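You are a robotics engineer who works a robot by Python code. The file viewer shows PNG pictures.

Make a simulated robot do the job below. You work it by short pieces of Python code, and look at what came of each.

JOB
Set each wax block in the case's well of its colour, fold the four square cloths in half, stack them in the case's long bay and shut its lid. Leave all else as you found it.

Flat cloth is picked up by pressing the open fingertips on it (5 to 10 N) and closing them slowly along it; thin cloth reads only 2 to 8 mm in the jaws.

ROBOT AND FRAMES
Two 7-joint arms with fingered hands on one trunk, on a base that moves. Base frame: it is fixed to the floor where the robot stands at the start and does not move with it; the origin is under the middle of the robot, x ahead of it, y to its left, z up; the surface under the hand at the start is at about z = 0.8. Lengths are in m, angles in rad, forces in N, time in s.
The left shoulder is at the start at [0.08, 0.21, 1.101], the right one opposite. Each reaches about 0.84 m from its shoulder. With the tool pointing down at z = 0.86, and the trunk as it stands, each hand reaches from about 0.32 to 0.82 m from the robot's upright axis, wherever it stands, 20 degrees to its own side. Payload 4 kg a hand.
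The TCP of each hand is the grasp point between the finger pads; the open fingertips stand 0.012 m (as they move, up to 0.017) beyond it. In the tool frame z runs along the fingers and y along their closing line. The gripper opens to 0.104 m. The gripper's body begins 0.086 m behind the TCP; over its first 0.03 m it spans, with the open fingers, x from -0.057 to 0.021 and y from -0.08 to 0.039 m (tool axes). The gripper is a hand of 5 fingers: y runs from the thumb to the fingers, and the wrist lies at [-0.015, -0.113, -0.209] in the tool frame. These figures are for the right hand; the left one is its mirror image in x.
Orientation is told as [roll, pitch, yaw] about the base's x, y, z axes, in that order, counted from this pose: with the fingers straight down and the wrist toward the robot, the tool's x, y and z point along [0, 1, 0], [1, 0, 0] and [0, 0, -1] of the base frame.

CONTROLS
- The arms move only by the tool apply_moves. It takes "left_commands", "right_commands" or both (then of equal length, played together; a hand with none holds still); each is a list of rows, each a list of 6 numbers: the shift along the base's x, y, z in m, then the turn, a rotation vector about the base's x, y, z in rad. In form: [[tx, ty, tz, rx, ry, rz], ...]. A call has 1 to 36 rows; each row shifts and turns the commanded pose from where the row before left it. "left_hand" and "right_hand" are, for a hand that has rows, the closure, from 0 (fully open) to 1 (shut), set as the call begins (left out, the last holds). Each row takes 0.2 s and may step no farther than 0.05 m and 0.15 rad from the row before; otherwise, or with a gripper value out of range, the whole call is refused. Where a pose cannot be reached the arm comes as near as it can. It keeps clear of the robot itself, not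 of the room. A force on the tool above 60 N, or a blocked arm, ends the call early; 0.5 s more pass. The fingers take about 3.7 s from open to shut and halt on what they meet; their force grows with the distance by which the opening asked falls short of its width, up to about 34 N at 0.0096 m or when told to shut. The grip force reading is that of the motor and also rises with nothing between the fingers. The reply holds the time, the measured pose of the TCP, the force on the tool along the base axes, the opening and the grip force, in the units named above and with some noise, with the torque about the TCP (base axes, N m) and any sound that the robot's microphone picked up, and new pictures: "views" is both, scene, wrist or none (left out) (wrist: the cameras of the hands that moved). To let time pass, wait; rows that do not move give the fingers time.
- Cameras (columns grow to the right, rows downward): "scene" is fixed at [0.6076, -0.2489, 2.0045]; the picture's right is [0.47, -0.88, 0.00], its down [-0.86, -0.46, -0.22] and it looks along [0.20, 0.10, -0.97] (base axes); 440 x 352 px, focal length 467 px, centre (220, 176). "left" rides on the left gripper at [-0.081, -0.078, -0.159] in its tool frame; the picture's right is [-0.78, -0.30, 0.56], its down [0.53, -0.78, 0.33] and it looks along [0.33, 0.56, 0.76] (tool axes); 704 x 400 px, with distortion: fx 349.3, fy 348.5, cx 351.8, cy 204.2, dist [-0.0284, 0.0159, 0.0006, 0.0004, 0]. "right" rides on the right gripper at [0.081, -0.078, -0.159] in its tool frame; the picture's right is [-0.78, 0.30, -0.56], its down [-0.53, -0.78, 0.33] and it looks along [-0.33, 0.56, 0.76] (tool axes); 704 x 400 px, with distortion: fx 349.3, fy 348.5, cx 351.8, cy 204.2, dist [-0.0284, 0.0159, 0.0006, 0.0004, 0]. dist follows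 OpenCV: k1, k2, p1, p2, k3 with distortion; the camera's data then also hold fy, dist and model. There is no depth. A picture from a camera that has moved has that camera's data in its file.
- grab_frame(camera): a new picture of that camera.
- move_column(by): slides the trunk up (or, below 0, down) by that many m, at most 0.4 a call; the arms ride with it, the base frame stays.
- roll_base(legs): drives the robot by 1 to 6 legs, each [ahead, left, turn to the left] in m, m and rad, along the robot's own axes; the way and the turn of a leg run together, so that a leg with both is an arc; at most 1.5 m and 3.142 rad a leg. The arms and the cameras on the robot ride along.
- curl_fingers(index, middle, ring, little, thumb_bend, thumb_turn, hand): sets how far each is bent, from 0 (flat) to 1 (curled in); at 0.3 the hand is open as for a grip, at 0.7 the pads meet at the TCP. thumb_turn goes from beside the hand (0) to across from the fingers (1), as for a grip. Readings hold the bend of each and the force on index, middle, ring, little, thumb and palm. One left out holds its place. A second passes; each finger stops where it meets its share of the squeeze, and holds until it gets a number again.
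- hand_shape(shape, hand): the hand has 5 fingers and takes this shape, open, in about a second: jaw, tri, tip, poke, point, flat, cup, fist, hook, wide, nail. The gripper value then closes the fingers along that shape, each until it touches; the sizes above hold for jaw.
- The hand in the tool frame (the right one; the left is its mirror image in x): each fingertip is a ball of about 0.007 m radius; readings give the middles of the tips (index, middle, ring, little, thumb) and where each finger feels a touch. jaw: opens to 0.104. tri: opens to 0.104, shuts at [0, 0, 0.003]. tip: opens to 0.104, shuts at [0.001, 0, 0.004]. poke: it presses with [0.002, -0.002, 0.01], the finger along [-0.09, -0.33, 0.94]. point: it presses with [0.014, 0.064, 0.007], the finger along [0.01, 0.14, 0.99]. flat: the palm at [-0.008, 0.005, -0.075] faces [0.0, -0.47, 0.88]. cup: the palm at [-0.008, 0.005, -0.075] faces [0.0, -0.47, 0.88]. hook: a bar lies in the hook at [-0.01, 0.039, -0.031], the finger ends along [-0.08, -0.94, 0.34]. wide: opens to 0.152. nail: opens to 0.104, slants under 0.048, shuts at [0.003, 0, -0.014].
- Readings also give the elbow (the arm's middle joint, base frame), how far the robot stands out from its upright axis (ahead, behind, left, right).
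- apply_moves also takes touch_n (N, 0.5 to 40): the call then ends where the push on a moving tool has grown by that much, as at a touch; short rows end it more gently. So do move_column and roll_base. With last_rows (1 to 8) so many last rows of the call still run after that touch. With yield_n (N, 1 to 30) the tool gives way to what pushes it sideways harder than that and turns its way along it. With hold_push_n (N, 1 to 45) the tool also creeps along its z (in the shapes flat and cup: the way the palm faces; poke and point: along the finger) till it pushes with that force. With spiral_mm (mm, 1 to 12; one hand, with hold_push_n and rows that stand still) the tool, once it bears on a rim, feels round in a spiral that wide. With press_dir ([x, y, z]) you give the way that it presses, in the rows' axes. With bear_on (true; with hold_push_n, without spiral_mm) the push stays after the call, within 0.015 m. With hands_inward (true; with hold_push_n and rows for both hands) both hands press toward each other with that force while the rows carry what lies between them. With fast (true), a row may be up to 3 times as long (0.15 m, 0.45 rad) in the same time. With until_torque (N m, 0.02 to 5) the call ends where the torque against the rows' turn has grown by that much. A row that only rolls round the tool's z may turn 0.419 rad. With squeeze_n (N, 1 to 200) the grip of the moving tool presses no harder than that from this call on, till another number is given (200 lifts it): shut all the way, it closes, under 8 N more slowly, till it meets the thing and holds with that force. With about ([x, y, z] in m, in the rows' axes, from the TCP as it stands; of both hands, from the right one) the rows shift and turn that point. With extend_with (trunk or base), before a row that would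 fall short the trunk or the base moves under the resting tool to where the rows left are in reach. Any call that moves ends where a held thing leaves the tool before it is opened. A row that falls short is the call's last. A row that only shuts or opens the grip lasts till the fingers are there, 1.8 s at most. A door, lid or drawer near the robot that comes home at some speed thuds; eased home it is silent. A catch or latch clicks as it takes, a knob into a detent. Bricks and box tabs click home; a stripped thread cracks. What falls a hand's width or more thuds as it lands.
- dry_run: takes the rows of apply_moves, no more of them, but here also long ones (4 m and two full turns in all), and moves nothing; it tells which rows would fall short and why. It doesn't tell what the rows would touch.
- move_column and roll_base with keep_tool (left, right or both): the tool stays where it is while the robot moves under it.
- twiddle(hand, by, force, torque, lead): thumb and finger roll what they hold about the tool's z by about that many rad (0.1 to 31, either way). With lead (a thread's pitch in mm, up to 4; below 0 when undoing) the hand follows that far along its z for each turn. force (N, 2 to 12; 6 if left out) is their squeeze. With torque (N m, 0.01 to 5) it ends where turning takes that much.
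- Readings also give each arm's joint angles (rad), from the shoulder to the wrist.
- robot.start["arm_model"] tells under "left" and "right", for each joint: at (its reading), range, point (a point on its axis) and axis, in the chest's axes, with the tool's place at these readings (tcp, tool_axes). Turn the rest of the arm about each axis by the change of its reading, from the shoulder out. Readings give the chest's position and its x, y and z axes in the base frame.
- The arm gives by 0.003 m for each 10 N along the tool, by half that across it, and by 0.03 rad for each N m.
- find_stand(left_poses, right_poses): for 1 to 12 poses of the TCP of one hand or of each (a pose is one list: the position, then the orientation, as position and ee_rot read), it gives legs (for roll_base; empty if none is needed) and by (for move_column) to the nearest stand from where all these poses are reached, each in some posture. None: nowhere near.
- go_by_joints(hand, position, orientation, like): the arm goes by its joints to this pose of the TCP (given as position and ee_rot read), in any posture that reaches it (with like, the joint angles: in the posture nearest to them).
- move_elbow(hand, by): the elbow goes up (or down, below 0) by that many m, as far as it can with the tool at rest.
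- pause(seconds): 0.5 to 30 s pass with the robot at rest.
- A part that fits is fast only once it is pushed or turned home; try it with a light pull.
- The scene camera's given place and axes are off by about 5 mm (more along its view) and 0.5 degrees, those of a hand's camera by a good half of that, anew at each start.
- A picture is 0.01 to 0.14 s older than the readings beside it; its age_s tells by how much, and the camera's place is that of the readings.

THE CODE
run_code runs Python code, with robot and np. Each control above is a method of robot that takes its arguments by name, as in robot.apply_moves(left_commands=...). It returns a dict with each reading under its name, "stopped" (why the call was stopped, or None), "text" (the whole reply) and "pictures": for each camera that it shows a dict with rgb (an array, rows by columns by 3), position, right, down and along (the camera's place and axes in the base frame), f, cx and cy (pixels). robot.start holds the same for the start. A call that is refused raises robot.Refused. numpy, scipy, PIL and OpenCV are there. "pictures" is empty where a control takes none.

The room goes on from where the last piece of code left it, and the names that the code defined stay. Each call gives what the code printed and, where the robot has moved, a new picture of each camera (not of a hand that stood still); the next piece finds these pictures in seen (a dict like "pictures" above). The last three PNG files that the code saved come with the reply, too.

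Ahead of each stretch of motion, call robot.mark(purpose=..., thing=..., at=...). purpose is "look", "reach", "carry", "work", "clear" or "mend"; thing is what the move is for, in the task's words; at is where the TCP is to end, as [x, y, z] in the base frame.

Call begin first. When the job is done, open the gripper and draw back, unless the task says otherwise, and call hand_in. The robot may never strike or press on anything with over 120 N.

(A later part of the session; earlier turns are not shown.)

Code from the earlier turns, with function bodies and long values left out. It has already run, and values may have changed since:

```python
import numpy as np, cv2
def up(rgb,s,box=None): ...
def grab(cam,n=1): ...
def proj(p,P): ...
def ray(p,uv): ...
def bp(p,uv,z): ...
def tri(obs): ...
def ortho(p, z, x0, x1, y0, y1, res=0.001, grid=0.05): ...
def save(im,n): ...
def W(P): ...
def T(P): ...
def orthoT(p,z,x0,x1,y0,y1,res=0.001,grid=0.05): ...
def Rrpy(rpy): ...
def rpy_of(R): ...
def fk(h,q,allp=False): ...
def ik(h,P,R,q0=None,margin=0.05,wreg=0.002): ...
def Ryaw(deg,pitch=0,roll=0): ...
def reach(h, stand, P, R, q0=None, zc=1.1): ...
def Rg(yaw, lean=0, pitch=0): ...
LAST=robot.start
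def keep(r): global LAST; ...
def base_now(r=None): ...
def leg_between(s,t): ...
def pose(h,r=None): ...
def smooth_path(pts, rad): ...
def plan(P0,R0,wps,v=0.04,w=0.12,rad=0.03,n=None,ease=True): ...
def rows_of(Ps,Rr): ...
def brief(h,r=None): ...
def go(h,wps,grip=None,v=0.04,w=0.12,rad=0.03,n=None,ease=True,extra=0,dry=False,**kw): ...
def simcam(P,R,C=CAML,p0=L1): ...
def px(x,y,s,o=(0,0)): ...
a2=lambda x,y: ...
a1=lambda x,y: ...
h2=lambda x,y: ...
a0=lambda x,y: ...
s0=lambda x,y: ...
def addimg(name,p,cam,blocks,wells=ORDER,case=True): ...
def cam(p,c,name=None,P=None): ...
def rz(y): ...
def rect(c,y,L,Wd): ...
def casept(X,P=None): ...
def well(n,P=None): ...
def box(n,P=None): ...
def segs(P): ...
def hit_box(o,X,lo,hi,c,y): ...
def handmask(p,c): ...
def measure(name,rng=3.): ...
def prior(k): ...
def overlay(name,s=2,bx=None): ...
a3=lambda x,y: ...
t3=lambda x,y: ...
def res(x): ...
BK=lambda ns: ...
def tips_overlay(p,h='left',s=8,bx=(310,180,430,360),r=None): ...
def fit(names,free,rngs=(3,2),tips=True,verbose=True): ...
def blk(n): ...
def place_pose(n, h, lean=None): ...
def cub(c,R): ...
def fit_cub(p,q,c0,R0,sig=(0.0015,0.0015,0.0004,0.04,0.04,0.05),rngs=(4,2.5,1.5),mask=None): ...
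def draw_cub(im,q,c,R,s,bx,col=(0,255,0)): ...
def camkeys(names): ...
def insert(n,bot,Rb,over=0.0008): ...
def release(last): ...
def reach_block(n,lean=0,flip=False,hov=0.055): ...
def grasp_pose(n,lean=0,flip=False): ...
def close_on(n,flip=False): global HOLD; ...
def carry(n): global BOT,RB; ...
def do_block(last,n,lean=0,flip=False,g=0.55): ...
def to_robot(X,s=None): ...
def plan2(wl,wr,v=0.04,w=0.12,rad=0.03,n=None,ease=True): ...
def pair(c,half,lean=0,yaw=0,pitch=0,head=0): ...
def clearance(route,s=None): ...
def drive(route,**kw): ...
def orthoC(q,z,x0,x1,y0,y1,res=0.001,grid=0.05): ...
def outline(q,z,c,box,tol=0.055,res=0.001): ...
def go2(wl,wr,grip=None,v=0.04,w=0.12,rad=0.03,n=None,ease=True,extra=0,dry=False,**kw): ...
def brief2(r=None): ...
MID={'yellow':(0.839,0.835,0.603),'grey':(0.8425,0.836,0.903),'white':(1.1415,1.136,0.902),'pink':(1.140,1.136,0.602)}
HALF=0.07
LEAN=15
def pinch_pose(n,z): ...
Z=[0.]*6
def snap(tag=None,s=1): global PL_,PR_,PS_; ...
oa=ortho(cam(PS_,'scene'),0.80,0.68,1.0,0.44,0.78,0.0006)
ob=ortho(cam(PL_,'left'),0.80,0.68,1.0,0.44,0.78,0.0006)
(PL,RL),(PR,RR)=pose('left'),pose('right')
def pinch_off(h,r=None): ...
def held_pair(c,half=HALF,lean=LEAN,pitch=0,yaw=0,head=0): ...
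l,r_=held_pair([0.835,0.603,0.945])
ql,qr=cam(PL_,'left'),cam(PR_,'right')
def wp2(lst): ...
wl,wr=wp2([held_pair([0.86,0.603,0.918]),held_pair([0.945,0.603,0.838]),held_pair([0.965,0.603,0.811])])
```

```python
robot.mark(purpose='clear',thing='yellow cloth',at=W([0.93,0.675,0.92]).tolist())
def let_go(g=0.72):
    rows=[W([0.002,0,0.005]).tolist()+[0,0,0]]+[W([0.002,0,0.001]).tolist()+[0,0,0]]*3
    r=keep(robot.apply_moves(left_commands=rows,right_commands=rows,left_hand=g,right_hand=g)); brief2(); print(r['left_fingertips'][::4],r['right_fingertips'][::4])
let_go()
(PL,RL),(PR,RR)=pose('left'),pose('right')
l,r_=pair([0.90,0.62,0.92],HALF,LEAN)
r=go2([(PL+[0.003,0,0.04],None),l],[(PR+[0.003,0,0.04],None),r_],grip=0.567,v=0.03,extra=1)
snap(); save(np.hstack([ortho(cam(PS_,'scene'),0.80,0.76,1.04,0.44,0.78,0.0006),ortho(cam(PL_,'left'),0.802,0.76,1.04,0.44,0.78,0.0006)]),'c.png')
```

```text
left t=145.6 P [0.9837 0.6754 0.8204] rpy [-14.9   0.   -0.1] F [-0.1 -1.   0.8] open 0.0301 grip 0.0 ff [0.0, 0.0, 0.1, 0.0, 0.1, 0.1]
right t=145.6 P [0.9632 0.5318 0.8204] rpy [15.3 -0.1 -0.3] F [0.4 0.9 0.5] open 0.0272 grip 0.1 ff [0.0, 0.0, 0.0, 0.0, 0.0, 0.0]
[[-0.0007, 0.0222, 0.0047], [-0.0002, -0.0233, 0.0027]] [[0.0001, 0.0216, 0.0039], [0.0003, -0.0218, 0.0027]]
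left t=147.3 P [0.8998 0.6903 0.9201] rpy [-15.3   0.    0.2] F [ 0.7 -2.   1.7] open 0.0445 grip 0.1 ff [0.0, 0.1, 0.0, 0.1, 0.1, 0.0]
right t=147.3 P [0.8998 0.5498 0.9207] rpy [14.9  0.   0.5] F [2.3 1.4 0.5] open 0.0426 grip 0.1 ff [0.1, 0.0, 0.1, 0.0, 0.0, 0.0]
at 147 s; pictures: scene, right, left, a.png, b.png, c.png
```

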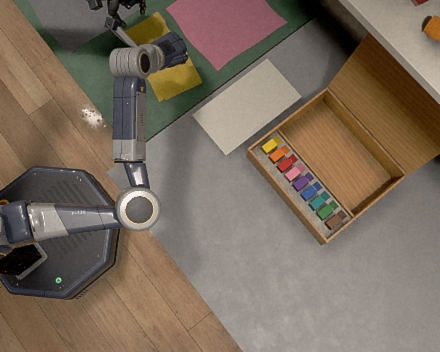

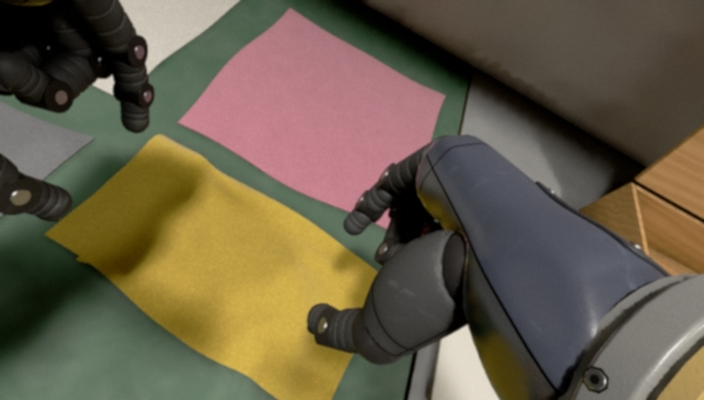

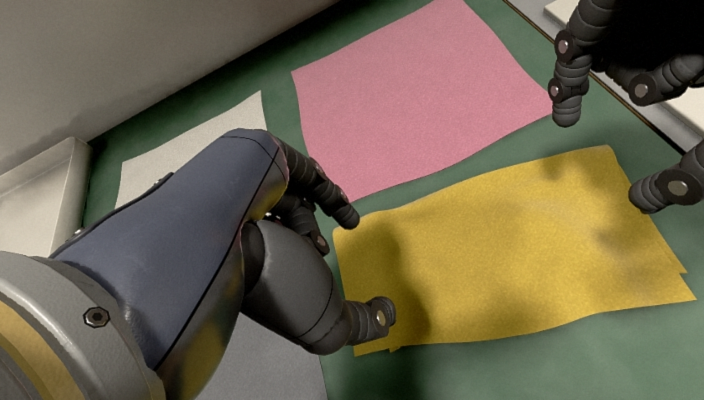

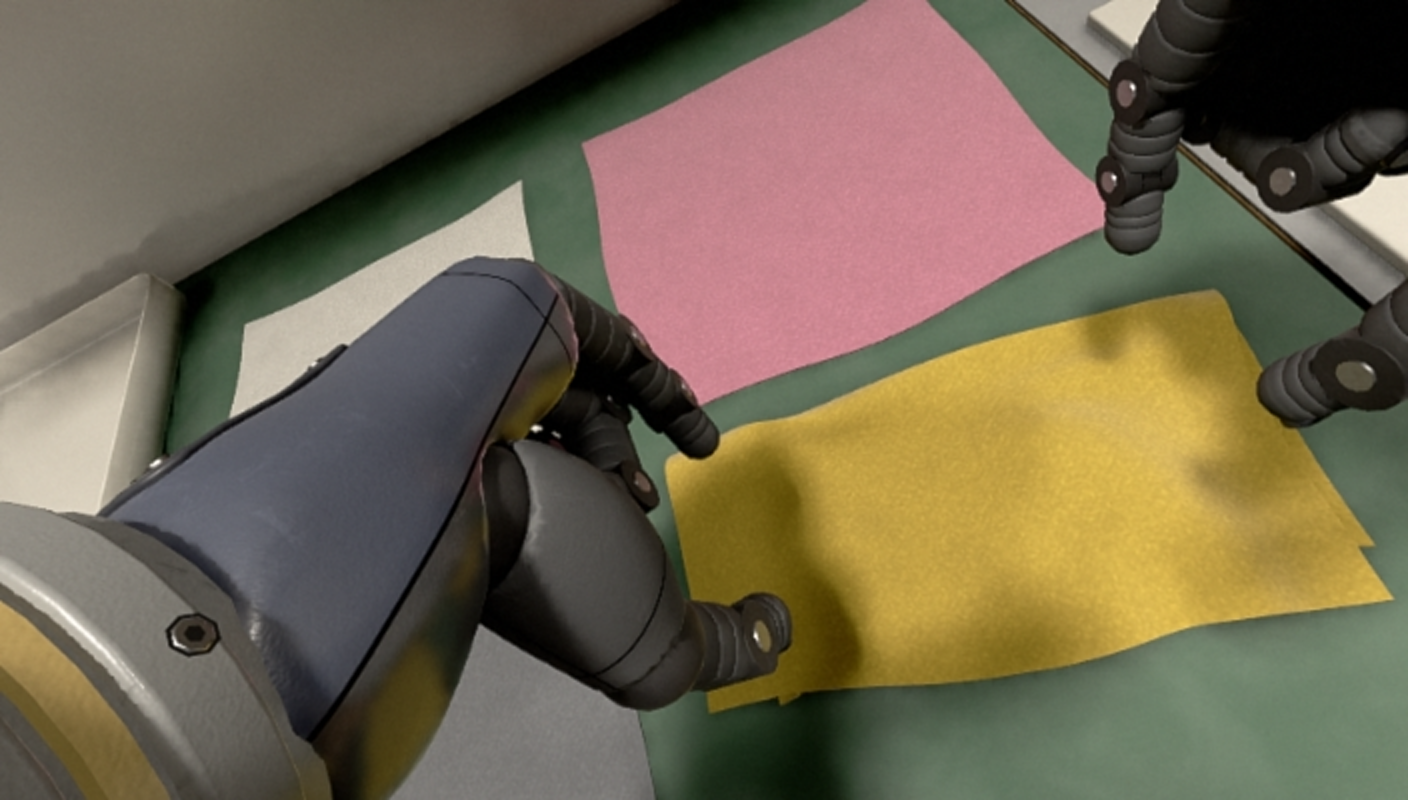

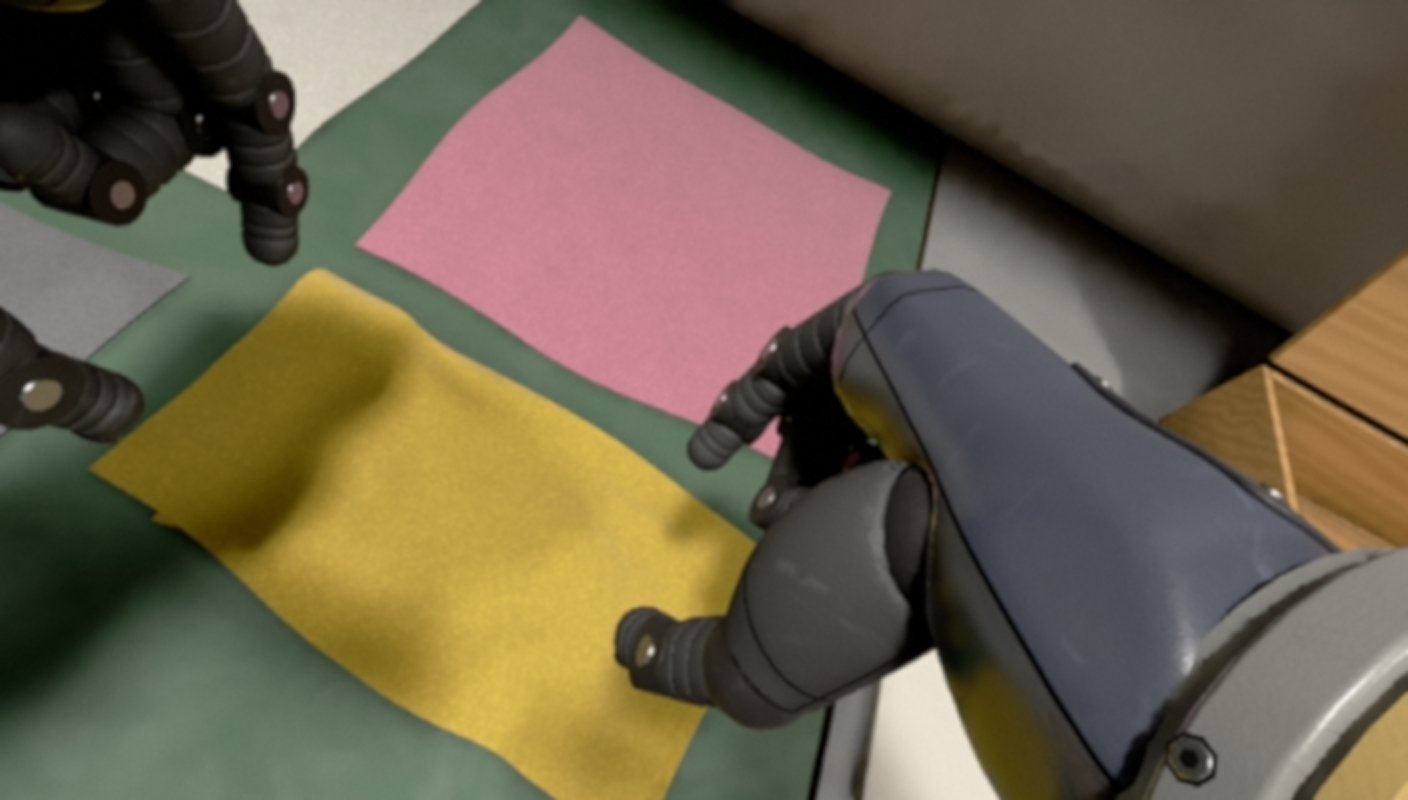

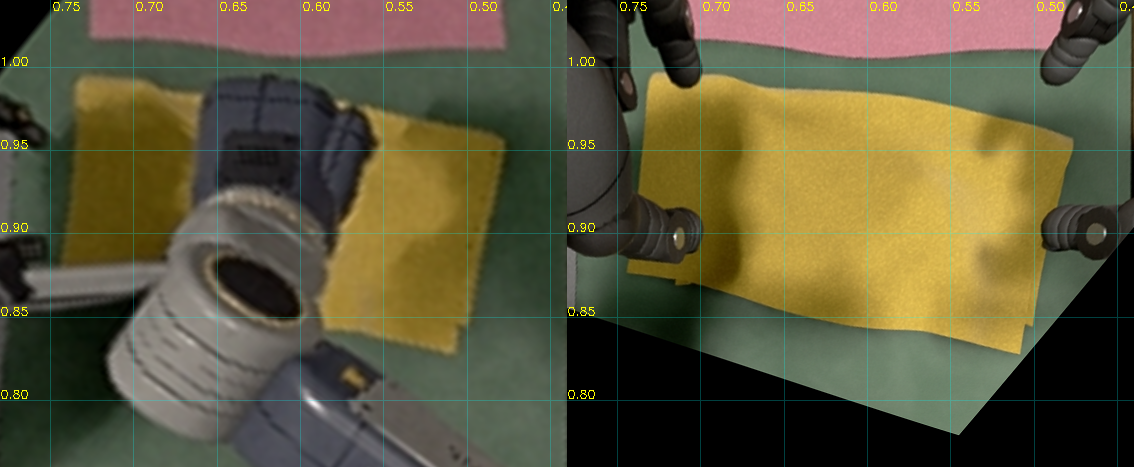

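```python
for stand in [(0.44,0.76,0),(0.42,0.78,0)]:
    print(stand,'clear',clearance([stand]))
    for nme,a,l,z in [('white',1.14,0.902,0.812),('white up',1.04,0.902,0.95),('grey',0.84,0.903,0.812),('grey up',0.84,0.903,0.95),('pink',1.14,0.602,0.812),('carry',1.02,0.7,1.02)]:
        for h,(P,R) in zip(['left','right'],pair([a,l,z],0.088,10)):
            q,ep,er=reach(h,stand,P,R); print('  ',nme,h,np.round(q,2),round(ep,3),round(er,3))
```

```text
(0.44, 0.76, 0) clear 0.10323758853595154
   white left [ 0.55  1.18 -1.11  0.91  0.97 -1.    0.31] 0.0 0.0
   white right [-0.09  1.32 -1.31  0.63  0.87 -0.94  0.87] 0.0 0.0
   white up left [ 0.78  1.29 -1.02  1.47  1.01 -1.42  0.54] 0.0 0.0
   white up right [ 0.12  1.5  -1.28  1.25  0.91 -1.38  1.14] 0.0 0.0
   grey left [ 1.5   1.27 -1.84  2.2   0.79 -0.99  0.93] 0.0 0.0
   grey right [ 0.23  1.   -1.52  1.92  0.39 -1.64  1.58] 0.0 0.0
   grey up left [ 1.18  1.06 -0.96  2.23  1.09 -1.76  0.72] 0.0 0.0
   grey up right [ 0.15  1.48 -1.29  1.95  0.9  -1.8   1.67] 0.0 0.0
   pink left [-0.16  1.31 -1.22  0.56  0.8  -0.95  0.86] 0.0 0.0
   pink right [ 0.6   1.23 -1.23  0.89  1.09 -0.94  0.29] 0.0 0.0
   carry left [ 0.31  1.53 -1.06  1.42  0.96 -1.58  1.  ] 0.0 0.0
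   carry right [ 0.69  1.59 -1.14  1.52  1.2  -1.44  0.83] 0.0 0.0
(0.42, 0.78, 0) clear 0.12080462350283735
   white left [ 0.45  1.21 -1.1   0.79  0.98 -0.97  0.3 ] 0.0 0.0
   white right [-0.09  1.34 -1.3   0.52  0.94 -0.89  0.76] 0.0 0.0
   white up left [ 0.7   1.31 -1.04  1.39  1.   -1.39  0.56] 0.0 0.0
   white up right [ 0.15  1.5  -1.27  1.2   0.93 -1.34  1.06] 0.0 0.0
   grey left [ 1.37  1.22 -1.79  2.15  0.76 -1.05  0.98] 0.0 0.0
   grey right [ 0.32  0.99 -1.51  1.92  0.4  -1.59  1.5 ] 0.0 0.0
   grey up left [ 1.1   1.12 -1.02  2.18  1.06 -1.71  0.8 ] 0.0 0.0
   grey up right [ 0.24  1.46 -1.28  1.95  0.9  -1.75  1.59] 0.0 0.0
   pink left [-0.33  1.38 -1.16  0.23  0.87 -0.85  0.71] 0.0 0.0
   pink right [ 0.54  1.26 -1.19  0.72  1.17 -0.92  0.15] 0.0 0.0
   carry left [ 0.23  1.55 -1.08  1.3   0.95 -1.54  0.98] 0.0 0.0
   carry right [ 0.69  1.58 -1.14  1.43  1.22 -1.41  0.74] 0.0 0.0
at 147 s; pictures: none, as the robot has not moved
```

```python
HALF=0.088; LEAN=10
def pinch_pose(n,z):
    aL,aR,l=MID[n]; return (np.array([aL,l+HALF,z]),Rg(0,-LEAN,0.6)),(np.array([aR,l-HALF,z]),Rg(0,LEAN,0.6))
MID['white']=(1.143,1.1365,0.902); MID['grey']=(0.8435,0.837,0.903); MID['pink']=(1.142,1.137,0.602)
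robot.mark(purpose='reach',thing='white cloth',at=W(pinch_pose('white',0.812)[0][0]).tolist())
drive([(0.445,0.75,0)])
def press(n=9,k=5):
    r=keep(robot.apply_moves(left_commands=[[0,0,-0.003,0,0,0]]+[Z]*k,right_commands=[[0,0,-0.003,0,0,0]]+[Z]*k,hold_push_n=n,press_dir=[0,0,-1])); brief2(); return r
wl,wr=wp2([pinch_pose('white',0.87),pinch_pose('white',0.816)])
t=go2(wl,wr,dry=True); assert 'every row is in reach' in t
go2(wl,wr,extra=1)
robot.mark(purpose='work',thing='white cloth',at=W([1.02,0.99,0.825]).tolist())
press()
```

```text
clearance 0.093
t 149.7 base [ 0.4421  0.7504 -0.0902] None
7 ['every row is in reach']
left t=152.3 P [1.1428 0.9895 0.8165] rpy [-9.9  0.6 -0.4] F [ 2.4 -2.6  1.6] open 0.0445 grip 0.1 ff [0.1, 0.0, 0.0, 0.0, 0.0, 0.0]
right t=152.3 P [1.1367 0.8148 0.8156] rpy [10.2  0.5  0.3] F [0.8 1.3 0.4] open 0.0426 grip 0.2 ff [0.0, 0.0, 0.0, 0.0, 0.0, 0.0]
left t=154.0 P [1.1428 0.9903 0.8126] rpy [-10.    0.4  -0.4] F [-1.6 -1.1 10.6] open 0.0429 grip 0.1 ff [0.0, 0.1, 0.1, 0.0, 0.2, 0.0]
right t=154.0 P [1.1377 0.8145 0.8118] rpy [10.3 -0.1  0.4] F [2.2 0.8 7.8] open 0.0448 grip 0.0 ff [0.0, 0.0, 0.1, 0.1, 1.0, 0.1]
at 154 s; pictures: scene, right, left
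```

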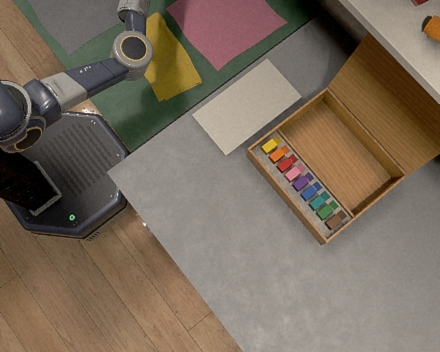

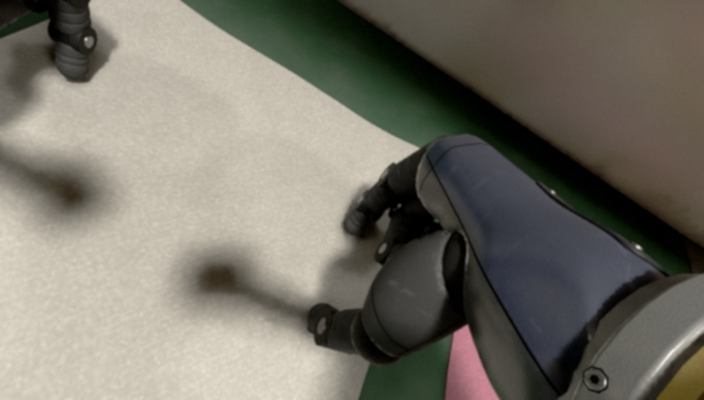

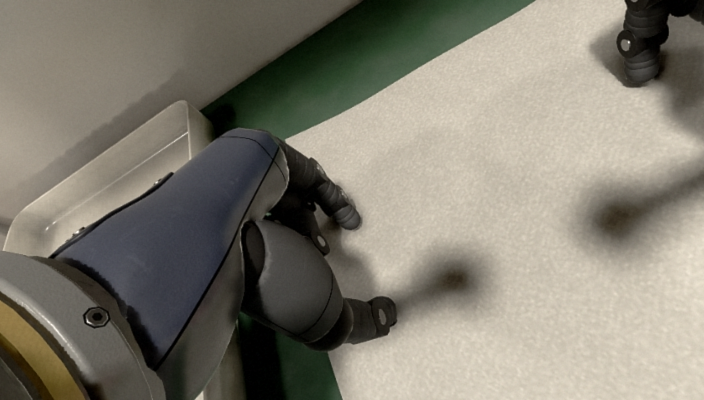

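```python
def shut(n=9,k=7):
    r=keep(robot.apply_moves(left_commands=[Z]*k,right_commands=[Z]*k,left_hand=1.0,right_hand=1.0,hold_push_n=n,press_dir=[0,0,-1],squeeze_n=15)); brief2(); print(pinch_off('left'),pinch_off('right'))
shut()
```

```text
left t=155.4 P [1.143  0.9891 0.8098] rpy [-10.    0.7  -0.4] F [-1.5 -0.4  6.8] open 0.0163 grip 15.2 ff [0.0, 0.0, 0.0, 0.0, 0.0, 0.0]
right t=155.4 P [1.1388 0.8145 0.8123] rpy [10.2 -0.2  0.4] F [0.6 1.  2.1] open 0.0307 grip 0.0 ff [0.0, 0.0, 0.1, 0.0, 0.0, 0.0]
   >> stopped in row 1 (left hand): the held thing left the tool; the commanded pose is now the measured one
[-0.0019 -0.0014  0.0001] [-0.0003  0.0063  0.0038]
at 155 s; pictures: scene, right, left
```

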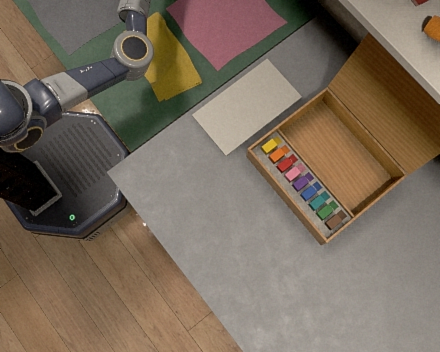

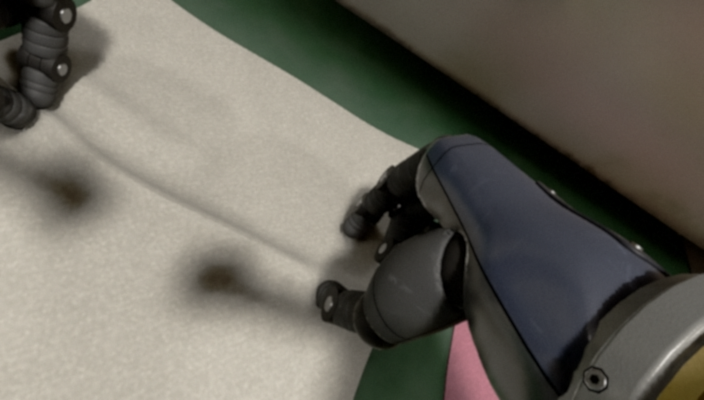

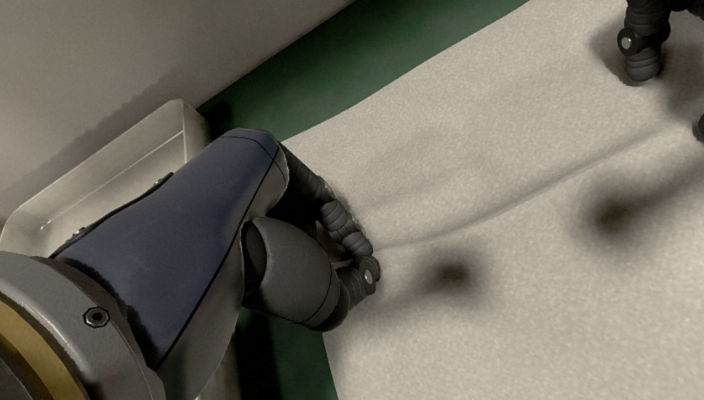

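```python
print(LAST['text'])
snap(); save(np.hstack([up(PL_['rgb'],5,(290,170,430,350)),up(PR_['rgb'],5,(0,0,140,180))]),'c.png')
```

```text
time: 155.4
left_position: [1.4386, 0.4639, 0.8098]
left_ee_rot: [-0.175, 0.012, -0.408]
left_ft_force: [-1.5, 0.2, 6.8]
left_ft_torque: [0.41, 0.26, -0.05]
left_opening: 0.0163
left_grip_force: 15.2
left_shape: tip
left_bend: [0.72, 0.98, 1.0, 1.0, 0.65, 1.0]
left_finger forces: [0.0, 0.0, 0.0, 0.0, 0.0, 0.0]
left_fingertips: [[-0.0023, 0.0049, 0.0003], [0.0081, -0.0033, -0.055], [0.0242, -0.0073, -0.0622], [0.0359, -0.0068, -0.0683], [-0.0015, -0.0077, 0.0]]
left_joint angles: [0.618, 1.328, -1.436, 0.916, 1.253, -0.873, 0.358]
left_elbow: [1.135, 0.761, 1.024]
right_position: [1.3665, 0.3048, 0.8123]
right_ee_rot: [0.178, -0.004, -0.394]
right_ft_force: [1.0, 0.7, 2.1]
right_ft_torque: [-0.29, 0.14, 0.05]
right_opening: 0.0307
right_grip_force: 0.0
right_shape: tip
right_bend: [0.53, 0.93, 0.95, 0.96, 0.62, 1.0]
right_finger forces: [0.0, 0.0, 0.1, 0.0, 0.0, 0.0]
right_fingertips: [[-0.0001, 0.0287, 0.0043], [-0.009, -0.0025, -0.0472], [-0.0247, -0.0074, -0.0558], [-0.0364, -0.0084, -0.0623], [-0.0004, -0.0162, 0.0033]]
right_joint angles: [-0.091, 1.326, -1.312, 0.668, 0.848, -0.956, 0.908]
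right_elbow: [0.96, 0.186, 1.021]
left joints allow a turn about the tool's z of: [0.873, -1.396]
right joints allow a turn about the tool's z of: [0.524, -1.047]
trunk travel left (down, up): [-0.474, 0.366]
robot x, y, heading: [0.7002, 0.518, -0.403]
stands out: [0.75, 0.27, 0.46, 0.28]
chest position: [0.7028, 0.5178, 1.0988]
chest axes: [[0.9197, -0.3927, -0.0029], [0.3927, 0.9197, -0.0007], [0.003, -0.0005, 1.0]]
stopped in row 1 (left hand): the held thing left the tool; the commanded pose is now the measured one
at 156 s; pictures: a.png, b.png, c.png
```

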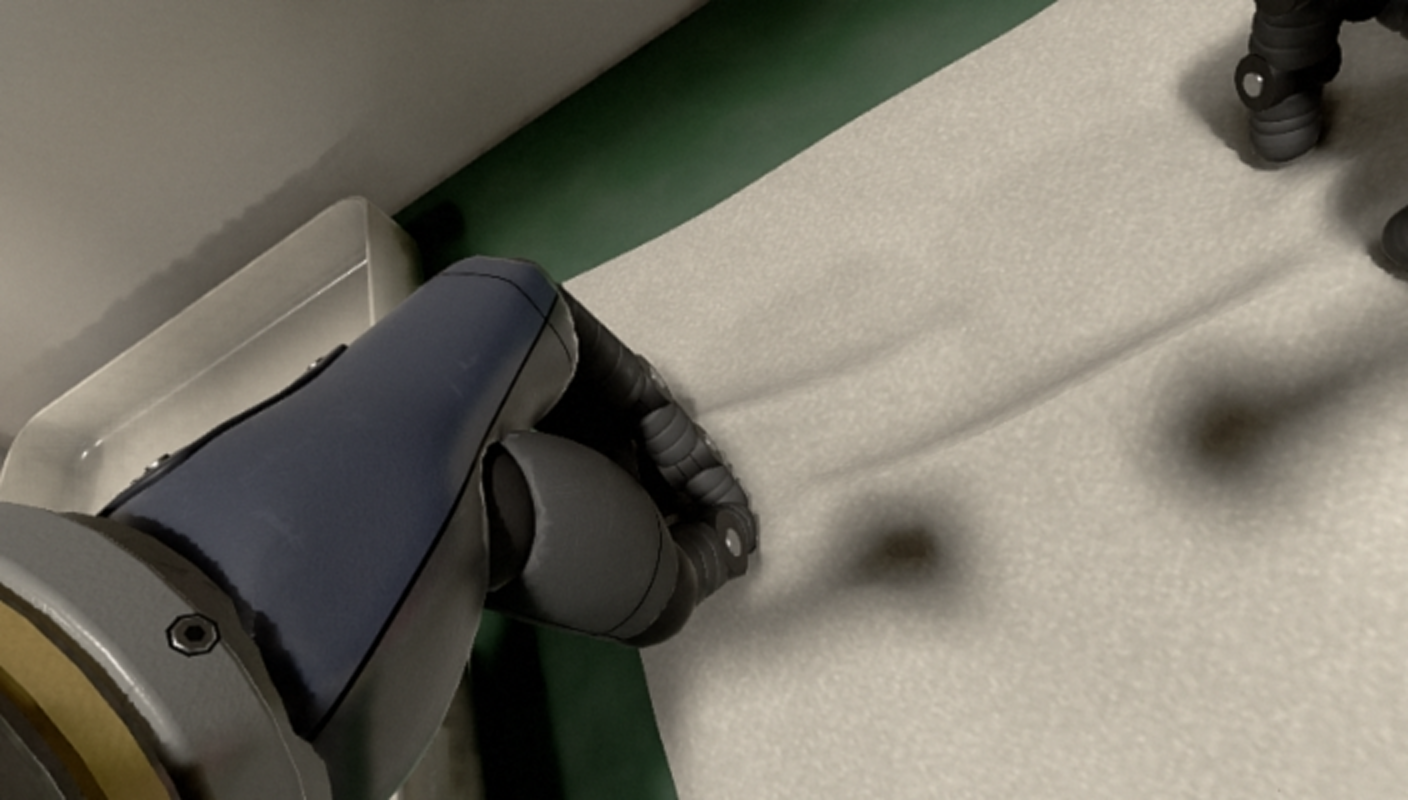

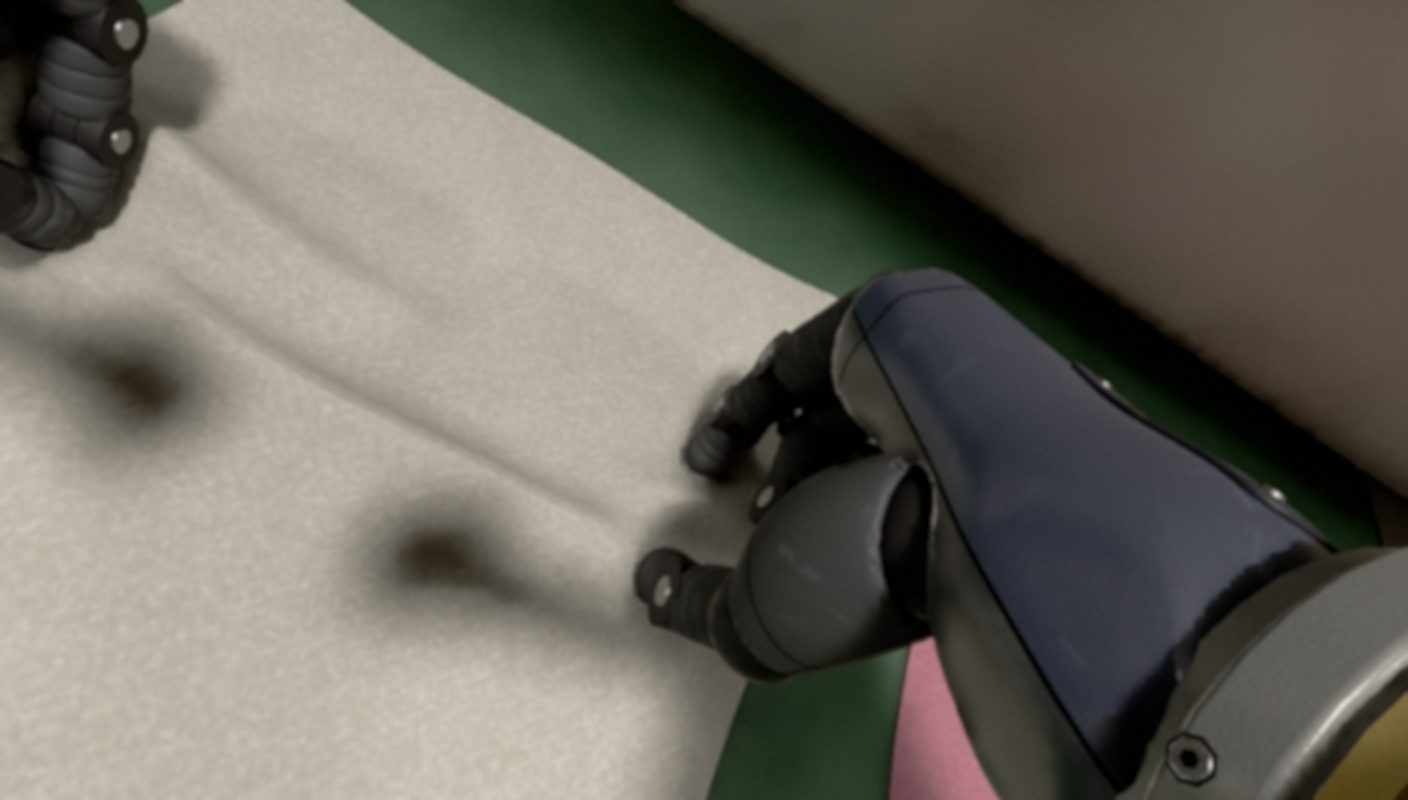

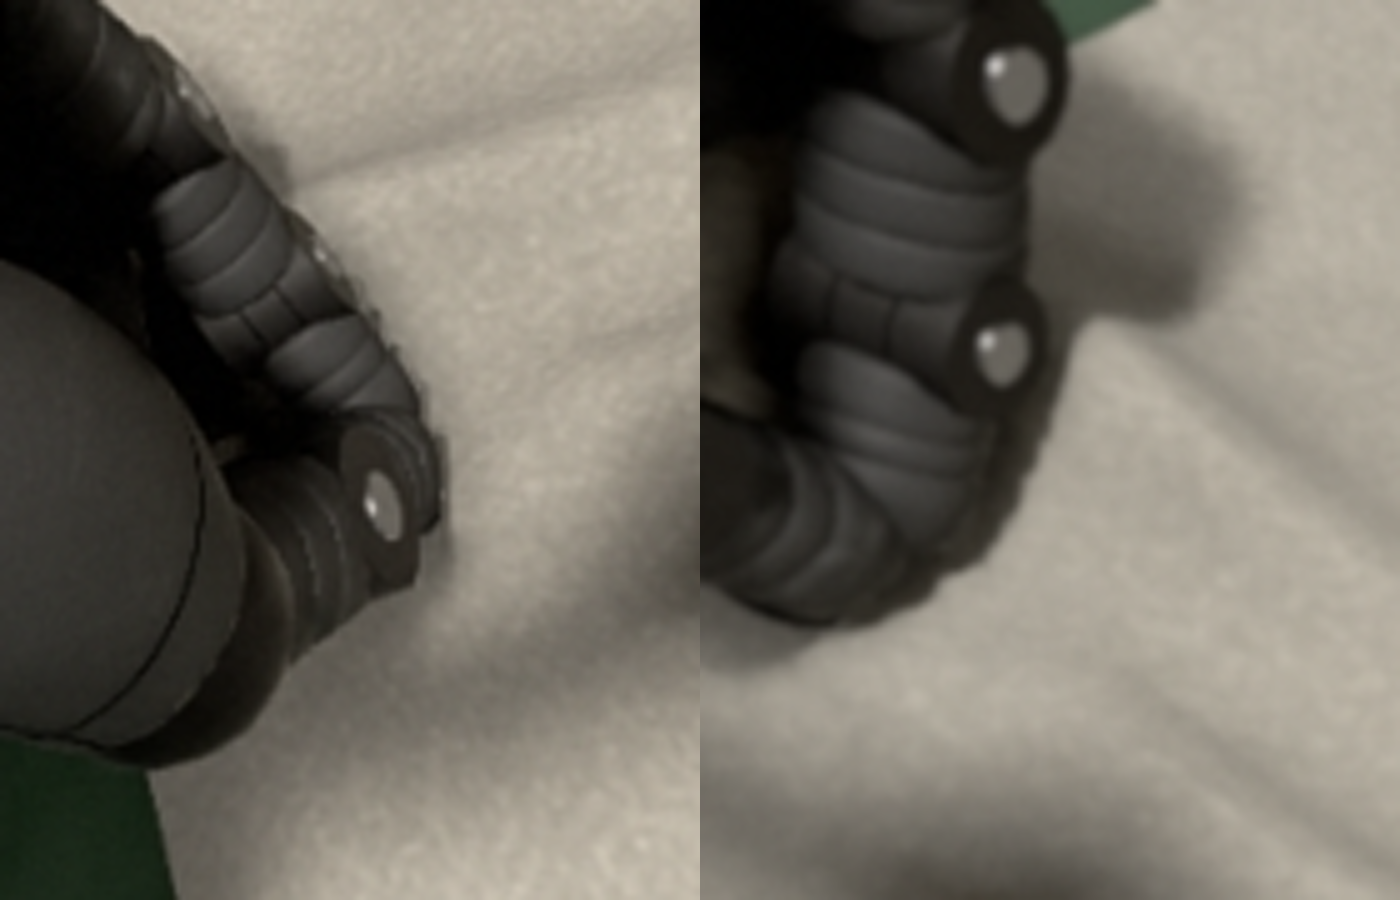

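```python
robot.mark(purpose='mend',thing='white cloth',at=W(pinch_pose('white',0.812)[0][0]).tolist())
l,r_=pinch_pose('white',0.822)
go2([l],[r_],n=2,extra=1)
r=keep(robot.apply_moves(left_commands=[Z],right_commands=[Z],left_hand=0.35,right_hand=0.35)); brief2(); print(r['left_fingertips'][::4],r['right_fingertips'][::4])
snap(); save(np.hstack([ortho(cam(PL_,'left'),0.80,0.98,1.3,0.74,1.06,0.0006),ortho(cam(PR_,'right'),0.80,0.98,1.3,0.74,1.06,0.0006)]),'c.png')
```

```text
left t=157.0 P [1.1432 0.9905 0.8213] rpy [-10.    0.8  -0.4] F [-0.2 -2.3  0.4] open 0.0042 grip 0.2 ff [0.1, 0.0, 0.0, 0.0, 0.0, 0.1]
right t=157.0 P [1.1364 0.8145 0.8215] rpy [10.1  0.8  0. ] F [ 0.8  1.  -0.1] open 0.0166 grip 8.2 ff [0.1, 0.0, 0.1, 0.0, 0.0, 0.1]
   >> stopped in row 3 (left hand): the held thing left the tool; the commanded pose is now the measured one
left t=158.7 P [1.1432 0.9905 0.8208] rpy [-10.    0.8  -0.4] F [-0.6 -2.5  1.1] open 0.0701 grip 0.1 ff [0.0, 0.0, 0.0, 0.0, 0.1, 0.0]
right t=158.7 P [1.1367 0.8138 0.8212] rpy [10.   0.8  0. ] F [ 1.   1.3 -0.1] open 0.0694 grip 0.0 ff [0.0, 0.1, 0.0, 0.0, 0.1, 0.0]
[[0.0002, 0.0414, 0.0041], [-0.0006, -0.0423, 0.0031]] [[0.0003, 0.0397, 0.0047], [0.0008, -0.0417, 0.0031]]
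at 159 s; pictures: scene, right, left, a.png, b.png, c.png
```

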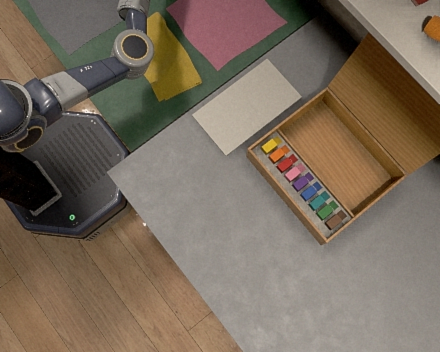

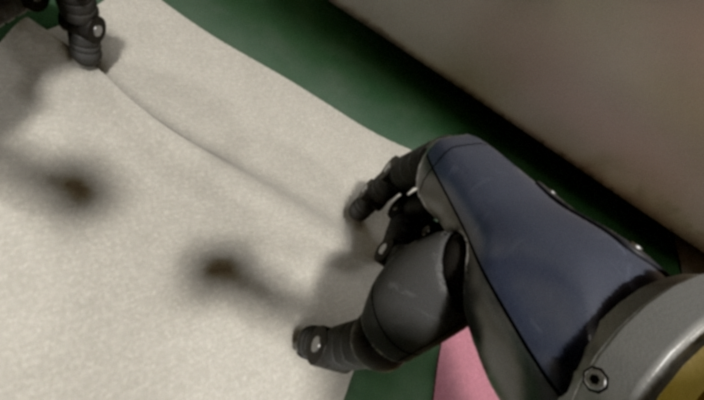

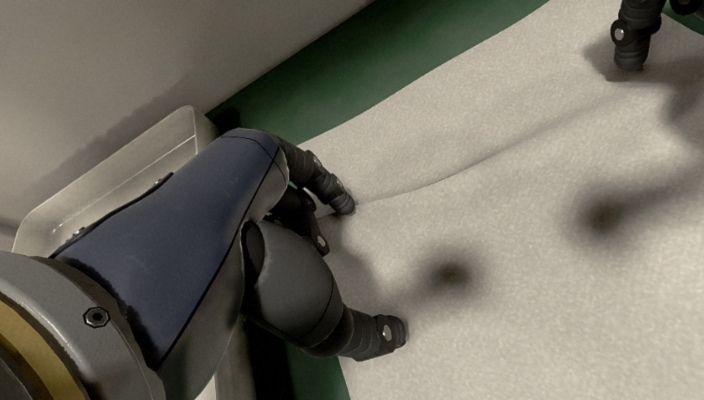

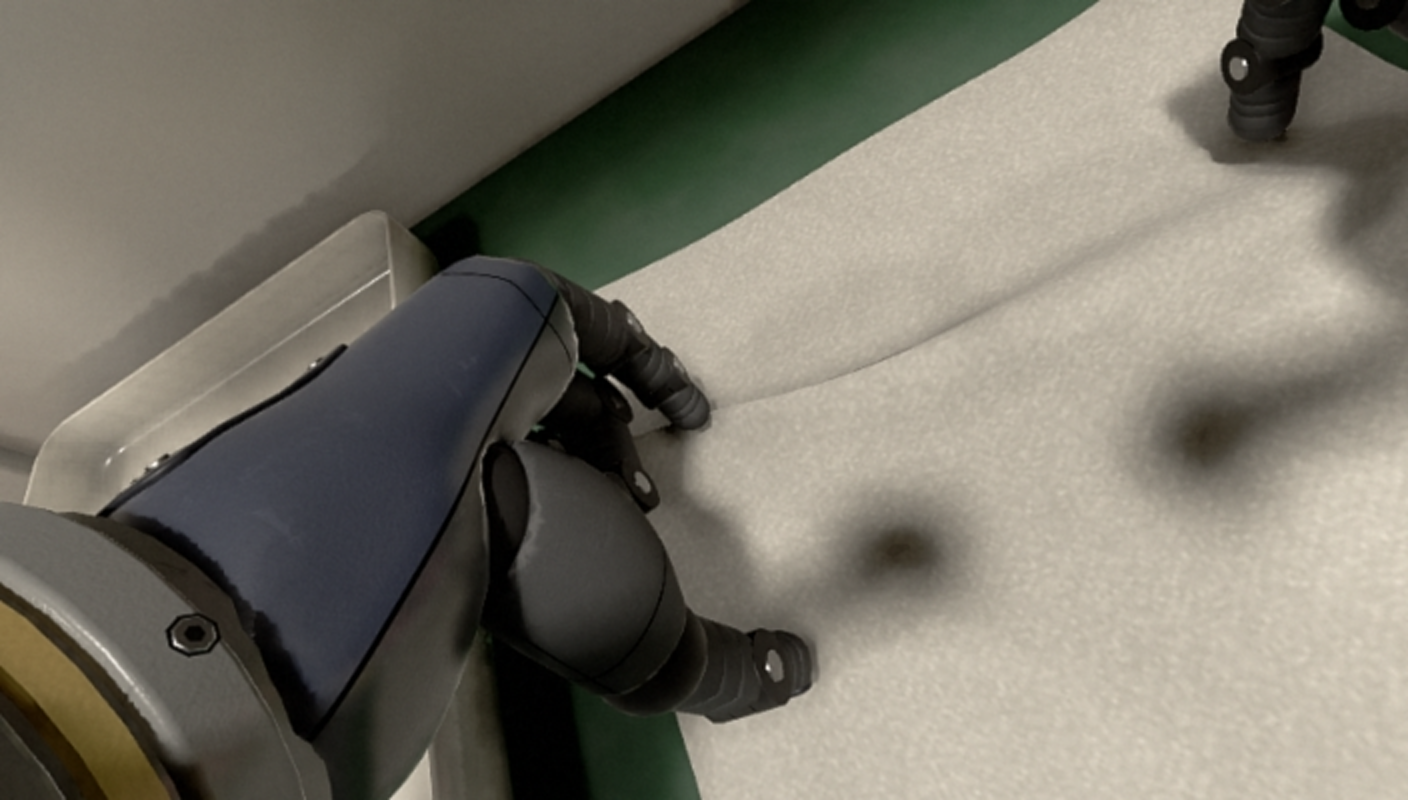

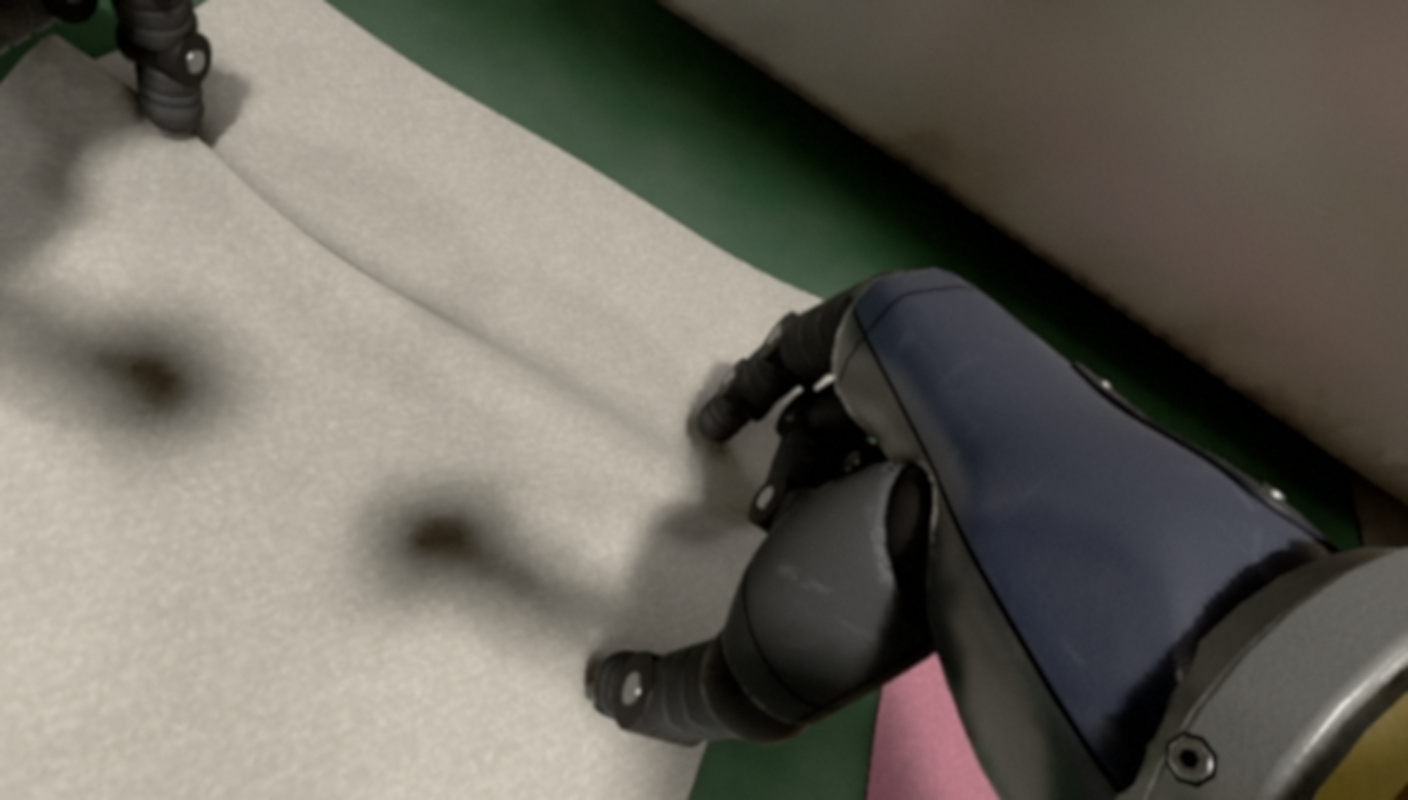

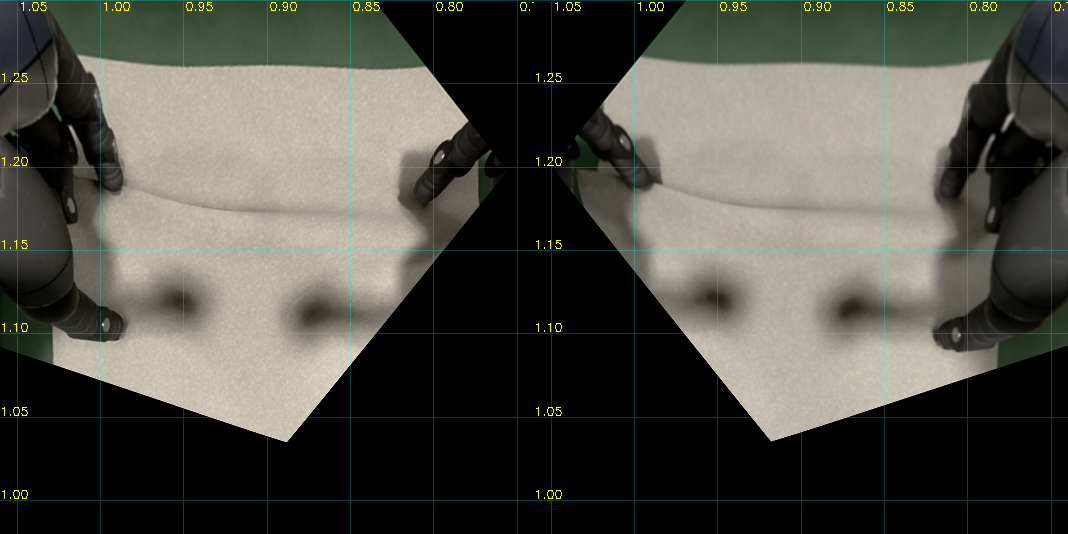

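```python
ql,qr=cam(PL_,'left'),cam(PR_,'right')
def bpl(q,uv,l):
    d=ray(q,uv); o=q['position']; return o+d*(l-o[1])/d[1]
print([bpl(qr,h2(*u),1.03) for u in [(55,35),(97,57),(0,80),(125,50)]])
# stereo profile of the cloth between the hands
def hp(p): 
    g=p['rgb'].astype(np.float32).mean(2); return cv2.GaussianBlur(g,(0,0),1.0)-cv2.GaussianBlur(g,(0,0),3.5)
A=grab('left',10); Bq=grab('right',10); ga,gb=hp(A),hp(Bq); ql,qr=cam(A,'left'),cam(Bq,'right')
zs=np.arange(0.792,0.825,0.0005); xs=np.arange(1.07,1.25,0.0005); ys=np.arange(0.84,0.975,0.0005); X,Y=np.meshgrid(xs,ys,indexing='ij')
best=None
for dx in (-0.002,-0.001,0,0.001,0.002,0.003):
    vol=[]
    for z in zs:
        ua=proj(ql,np.stack([X,Y,X*0+z],-1)).astype(np.float32); ub=proj(qr,np.stack([X+dx,Y,X*0+z],-1)).astype(np.float32)
        a=cv2.remap(ga,ua[...,0],ua[...,1],1); b=cv2.remap(gb,ub[...,0],ub[...,1],1); k=(41,9)
        vol.append(cv2.blur(a*b,k)/np.sqrt(cv2.blur(a*a,k)*cv2.blur(b*b,k)+1e-6))
    vol=np.array(vol); sc=vol.max(0).mean()
    if best is None or sc>best[0]: best=(sc,dx,vol)
print(best[:2]); Zm=zs[best[2].argmax(0)]
for l in (0.86,0.9,0.95): print(l,np.round(Zm[::12,int((l-0.84)/0.0005)]*1000-800).astype(int).tolist())
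print(np.round(xs[::12],3).tolist())
```

```text
[array([1.1955, 1.03  , 0.8041]), array([1.205 , 1.03  , 0.7908]), array([1.176 , 1.03  , 0.8011]), array([1.215 , 1.03  , 0.7874])]
(np.float32(0.8859918), 0.002)
0.86 [-3, -3, -3, -3, -3, -3, 18, -2, -2, 0, 0, 0, 0, 1, 6, 20, 9, 1, -8, -3, -2, -3, -3, -3, -2, -3, -3, 22, 24, 18]
0.9 [-3, -3, -3, -3, -3, -3, -3, -3, -3, -2, -3, -2, -2, 1, 6, 22, 11, 5, -4, -3, -3, -3, -3, -3, -3, -3, -3, 23, 17, 20]
0.95 [-3, -2, -2, -2, -2, -2, -2, -3, 2, -8, -2, -2, -2, -2, 1, 4, 8, 12, 8, -2, -3, -3, -3, -3, -3, -3, -3, 24, 24, 19]
[1.07, 1.076, 1.082, 1.088, 1.094, 1.1, 1.106, 1.112, 1.118, 1.124, 1.13, 1.136, 1.142, 1.148, 1.154, 1.16, 1.166, 1.172, 1.178, 1.184, 1.19, 1.196, 1.202, 1.208, 1.214, 1.22, 1.226, 1.232, 1.238, 1.244]
at 159 s; pictures: none, as the robot has not moved
```

```python
MID['white']=(1.150,1.142,0.902); HALF=0.082; LEAN=11
def pinch_pose(n,z):
    aL,aR,l=MID[n]; return (np.array([aL,l+HALF,z]),Rg(0,-LEAN,0.7)),(np.array([aR,l-HALF,z]),Rg(0,LEAN,0.7))
wl,wr=wp2([pinch_pose('white',0.838)]); go2(wl,wr,grip=0.15,n=3,extra=1)
wl,wr=wp2([pinch_pose('white',0.815)]); go2(wl,wr,n=3)
press(10)
r=keep(robot.apply_moves(left_commands=[Z]*4,right_commands=[Z]*4,left_hand=1.0,right_hand=1.0,hold_push_n=9,press_dir=[0,0,-1],squeeze_n=7.5)); brief2(); print(r['left_fingertips'][::4],r['right_fingertips'][::4])
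```

```text
left t=159.6 P [1.1498 0.9839 0.8384] rpy [-10.7   0.8  -0.4] F [-0.2 -1.8 -0.6] open 0.0909 grip 0.1 ff [0.0, 0.0, 0.0, 0.1, 0.0, 0.1]
right t=159.6 P [1.1416 0.8196 0.8385] rpy [10.9  0.8  0. ] F [0.4 0.1 0.1] open 0.0896 grip 0.0 ff [0.0, 0.1, 0.1, 0.0, 0.1, 0.0]
left t=160.6 P [1.1501 0.9846 0.815 ] rpy [-11.1   0.5   0.1] F [-0.  -3.5  1.2] open 0.0909 grip 0.0 ff [0.0, 0.0, 0.0, 0.1, 0.0, 0.0]
right t=160.6 P [1.1421 0.8197 0.8149] rpy [11.2  0.5  0. ] F [1.2 1.7 1.9] open 0.0896 grip 0.0 ff [0.0, 0.1, 0.0, 0.0, 0.1, 0.0]
left t=162.3 P [1.1507 0.9837 0.8123] rpy [-11.2   0.    0.1] F [ 1.9 -1.5 10.4] open 0.0906 grip 7.3 ff [0.1, 0.1, 0.1, 0.1, 0.3, 0.0]
right t=162.3 P [1.1416 0.8206 0.81  ] rpy [11.4 -0.1 -0. ] F [-1.3 -0.8  9.8] open 0.0854 grip 0.1 ff [0.3, 0.0, 0.0, 0.0, 0.0, 0.0]
left t=164.4 P [1.1503 0.9837 0.8124] rpy [-11.1   0.1   0.1] F [ 1.9 -1.6  7.1] open 0.0867 grip 7.9 ff [0.0, 0.0, 0.1, 0.1, 0.0, 0.0]
right t=164.4 P [1.142  0.82   0.8117] rpy [11.5  0.1  0.1] F [ 1.7  0.7 10.8] open 0.0698 grip 8.0 ff [0.0, 0.0, 0.0, 0.1, 0.5, 0.0]
[[0.0004, 0.0435, 0.0045], [0.0003, -0.0461, 0.0037]] [[0.0011, 0.0398, 0.0034], [0.0011, -0.0421, 0.0043]]
at 164 s; pictures: scene, right, left
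```

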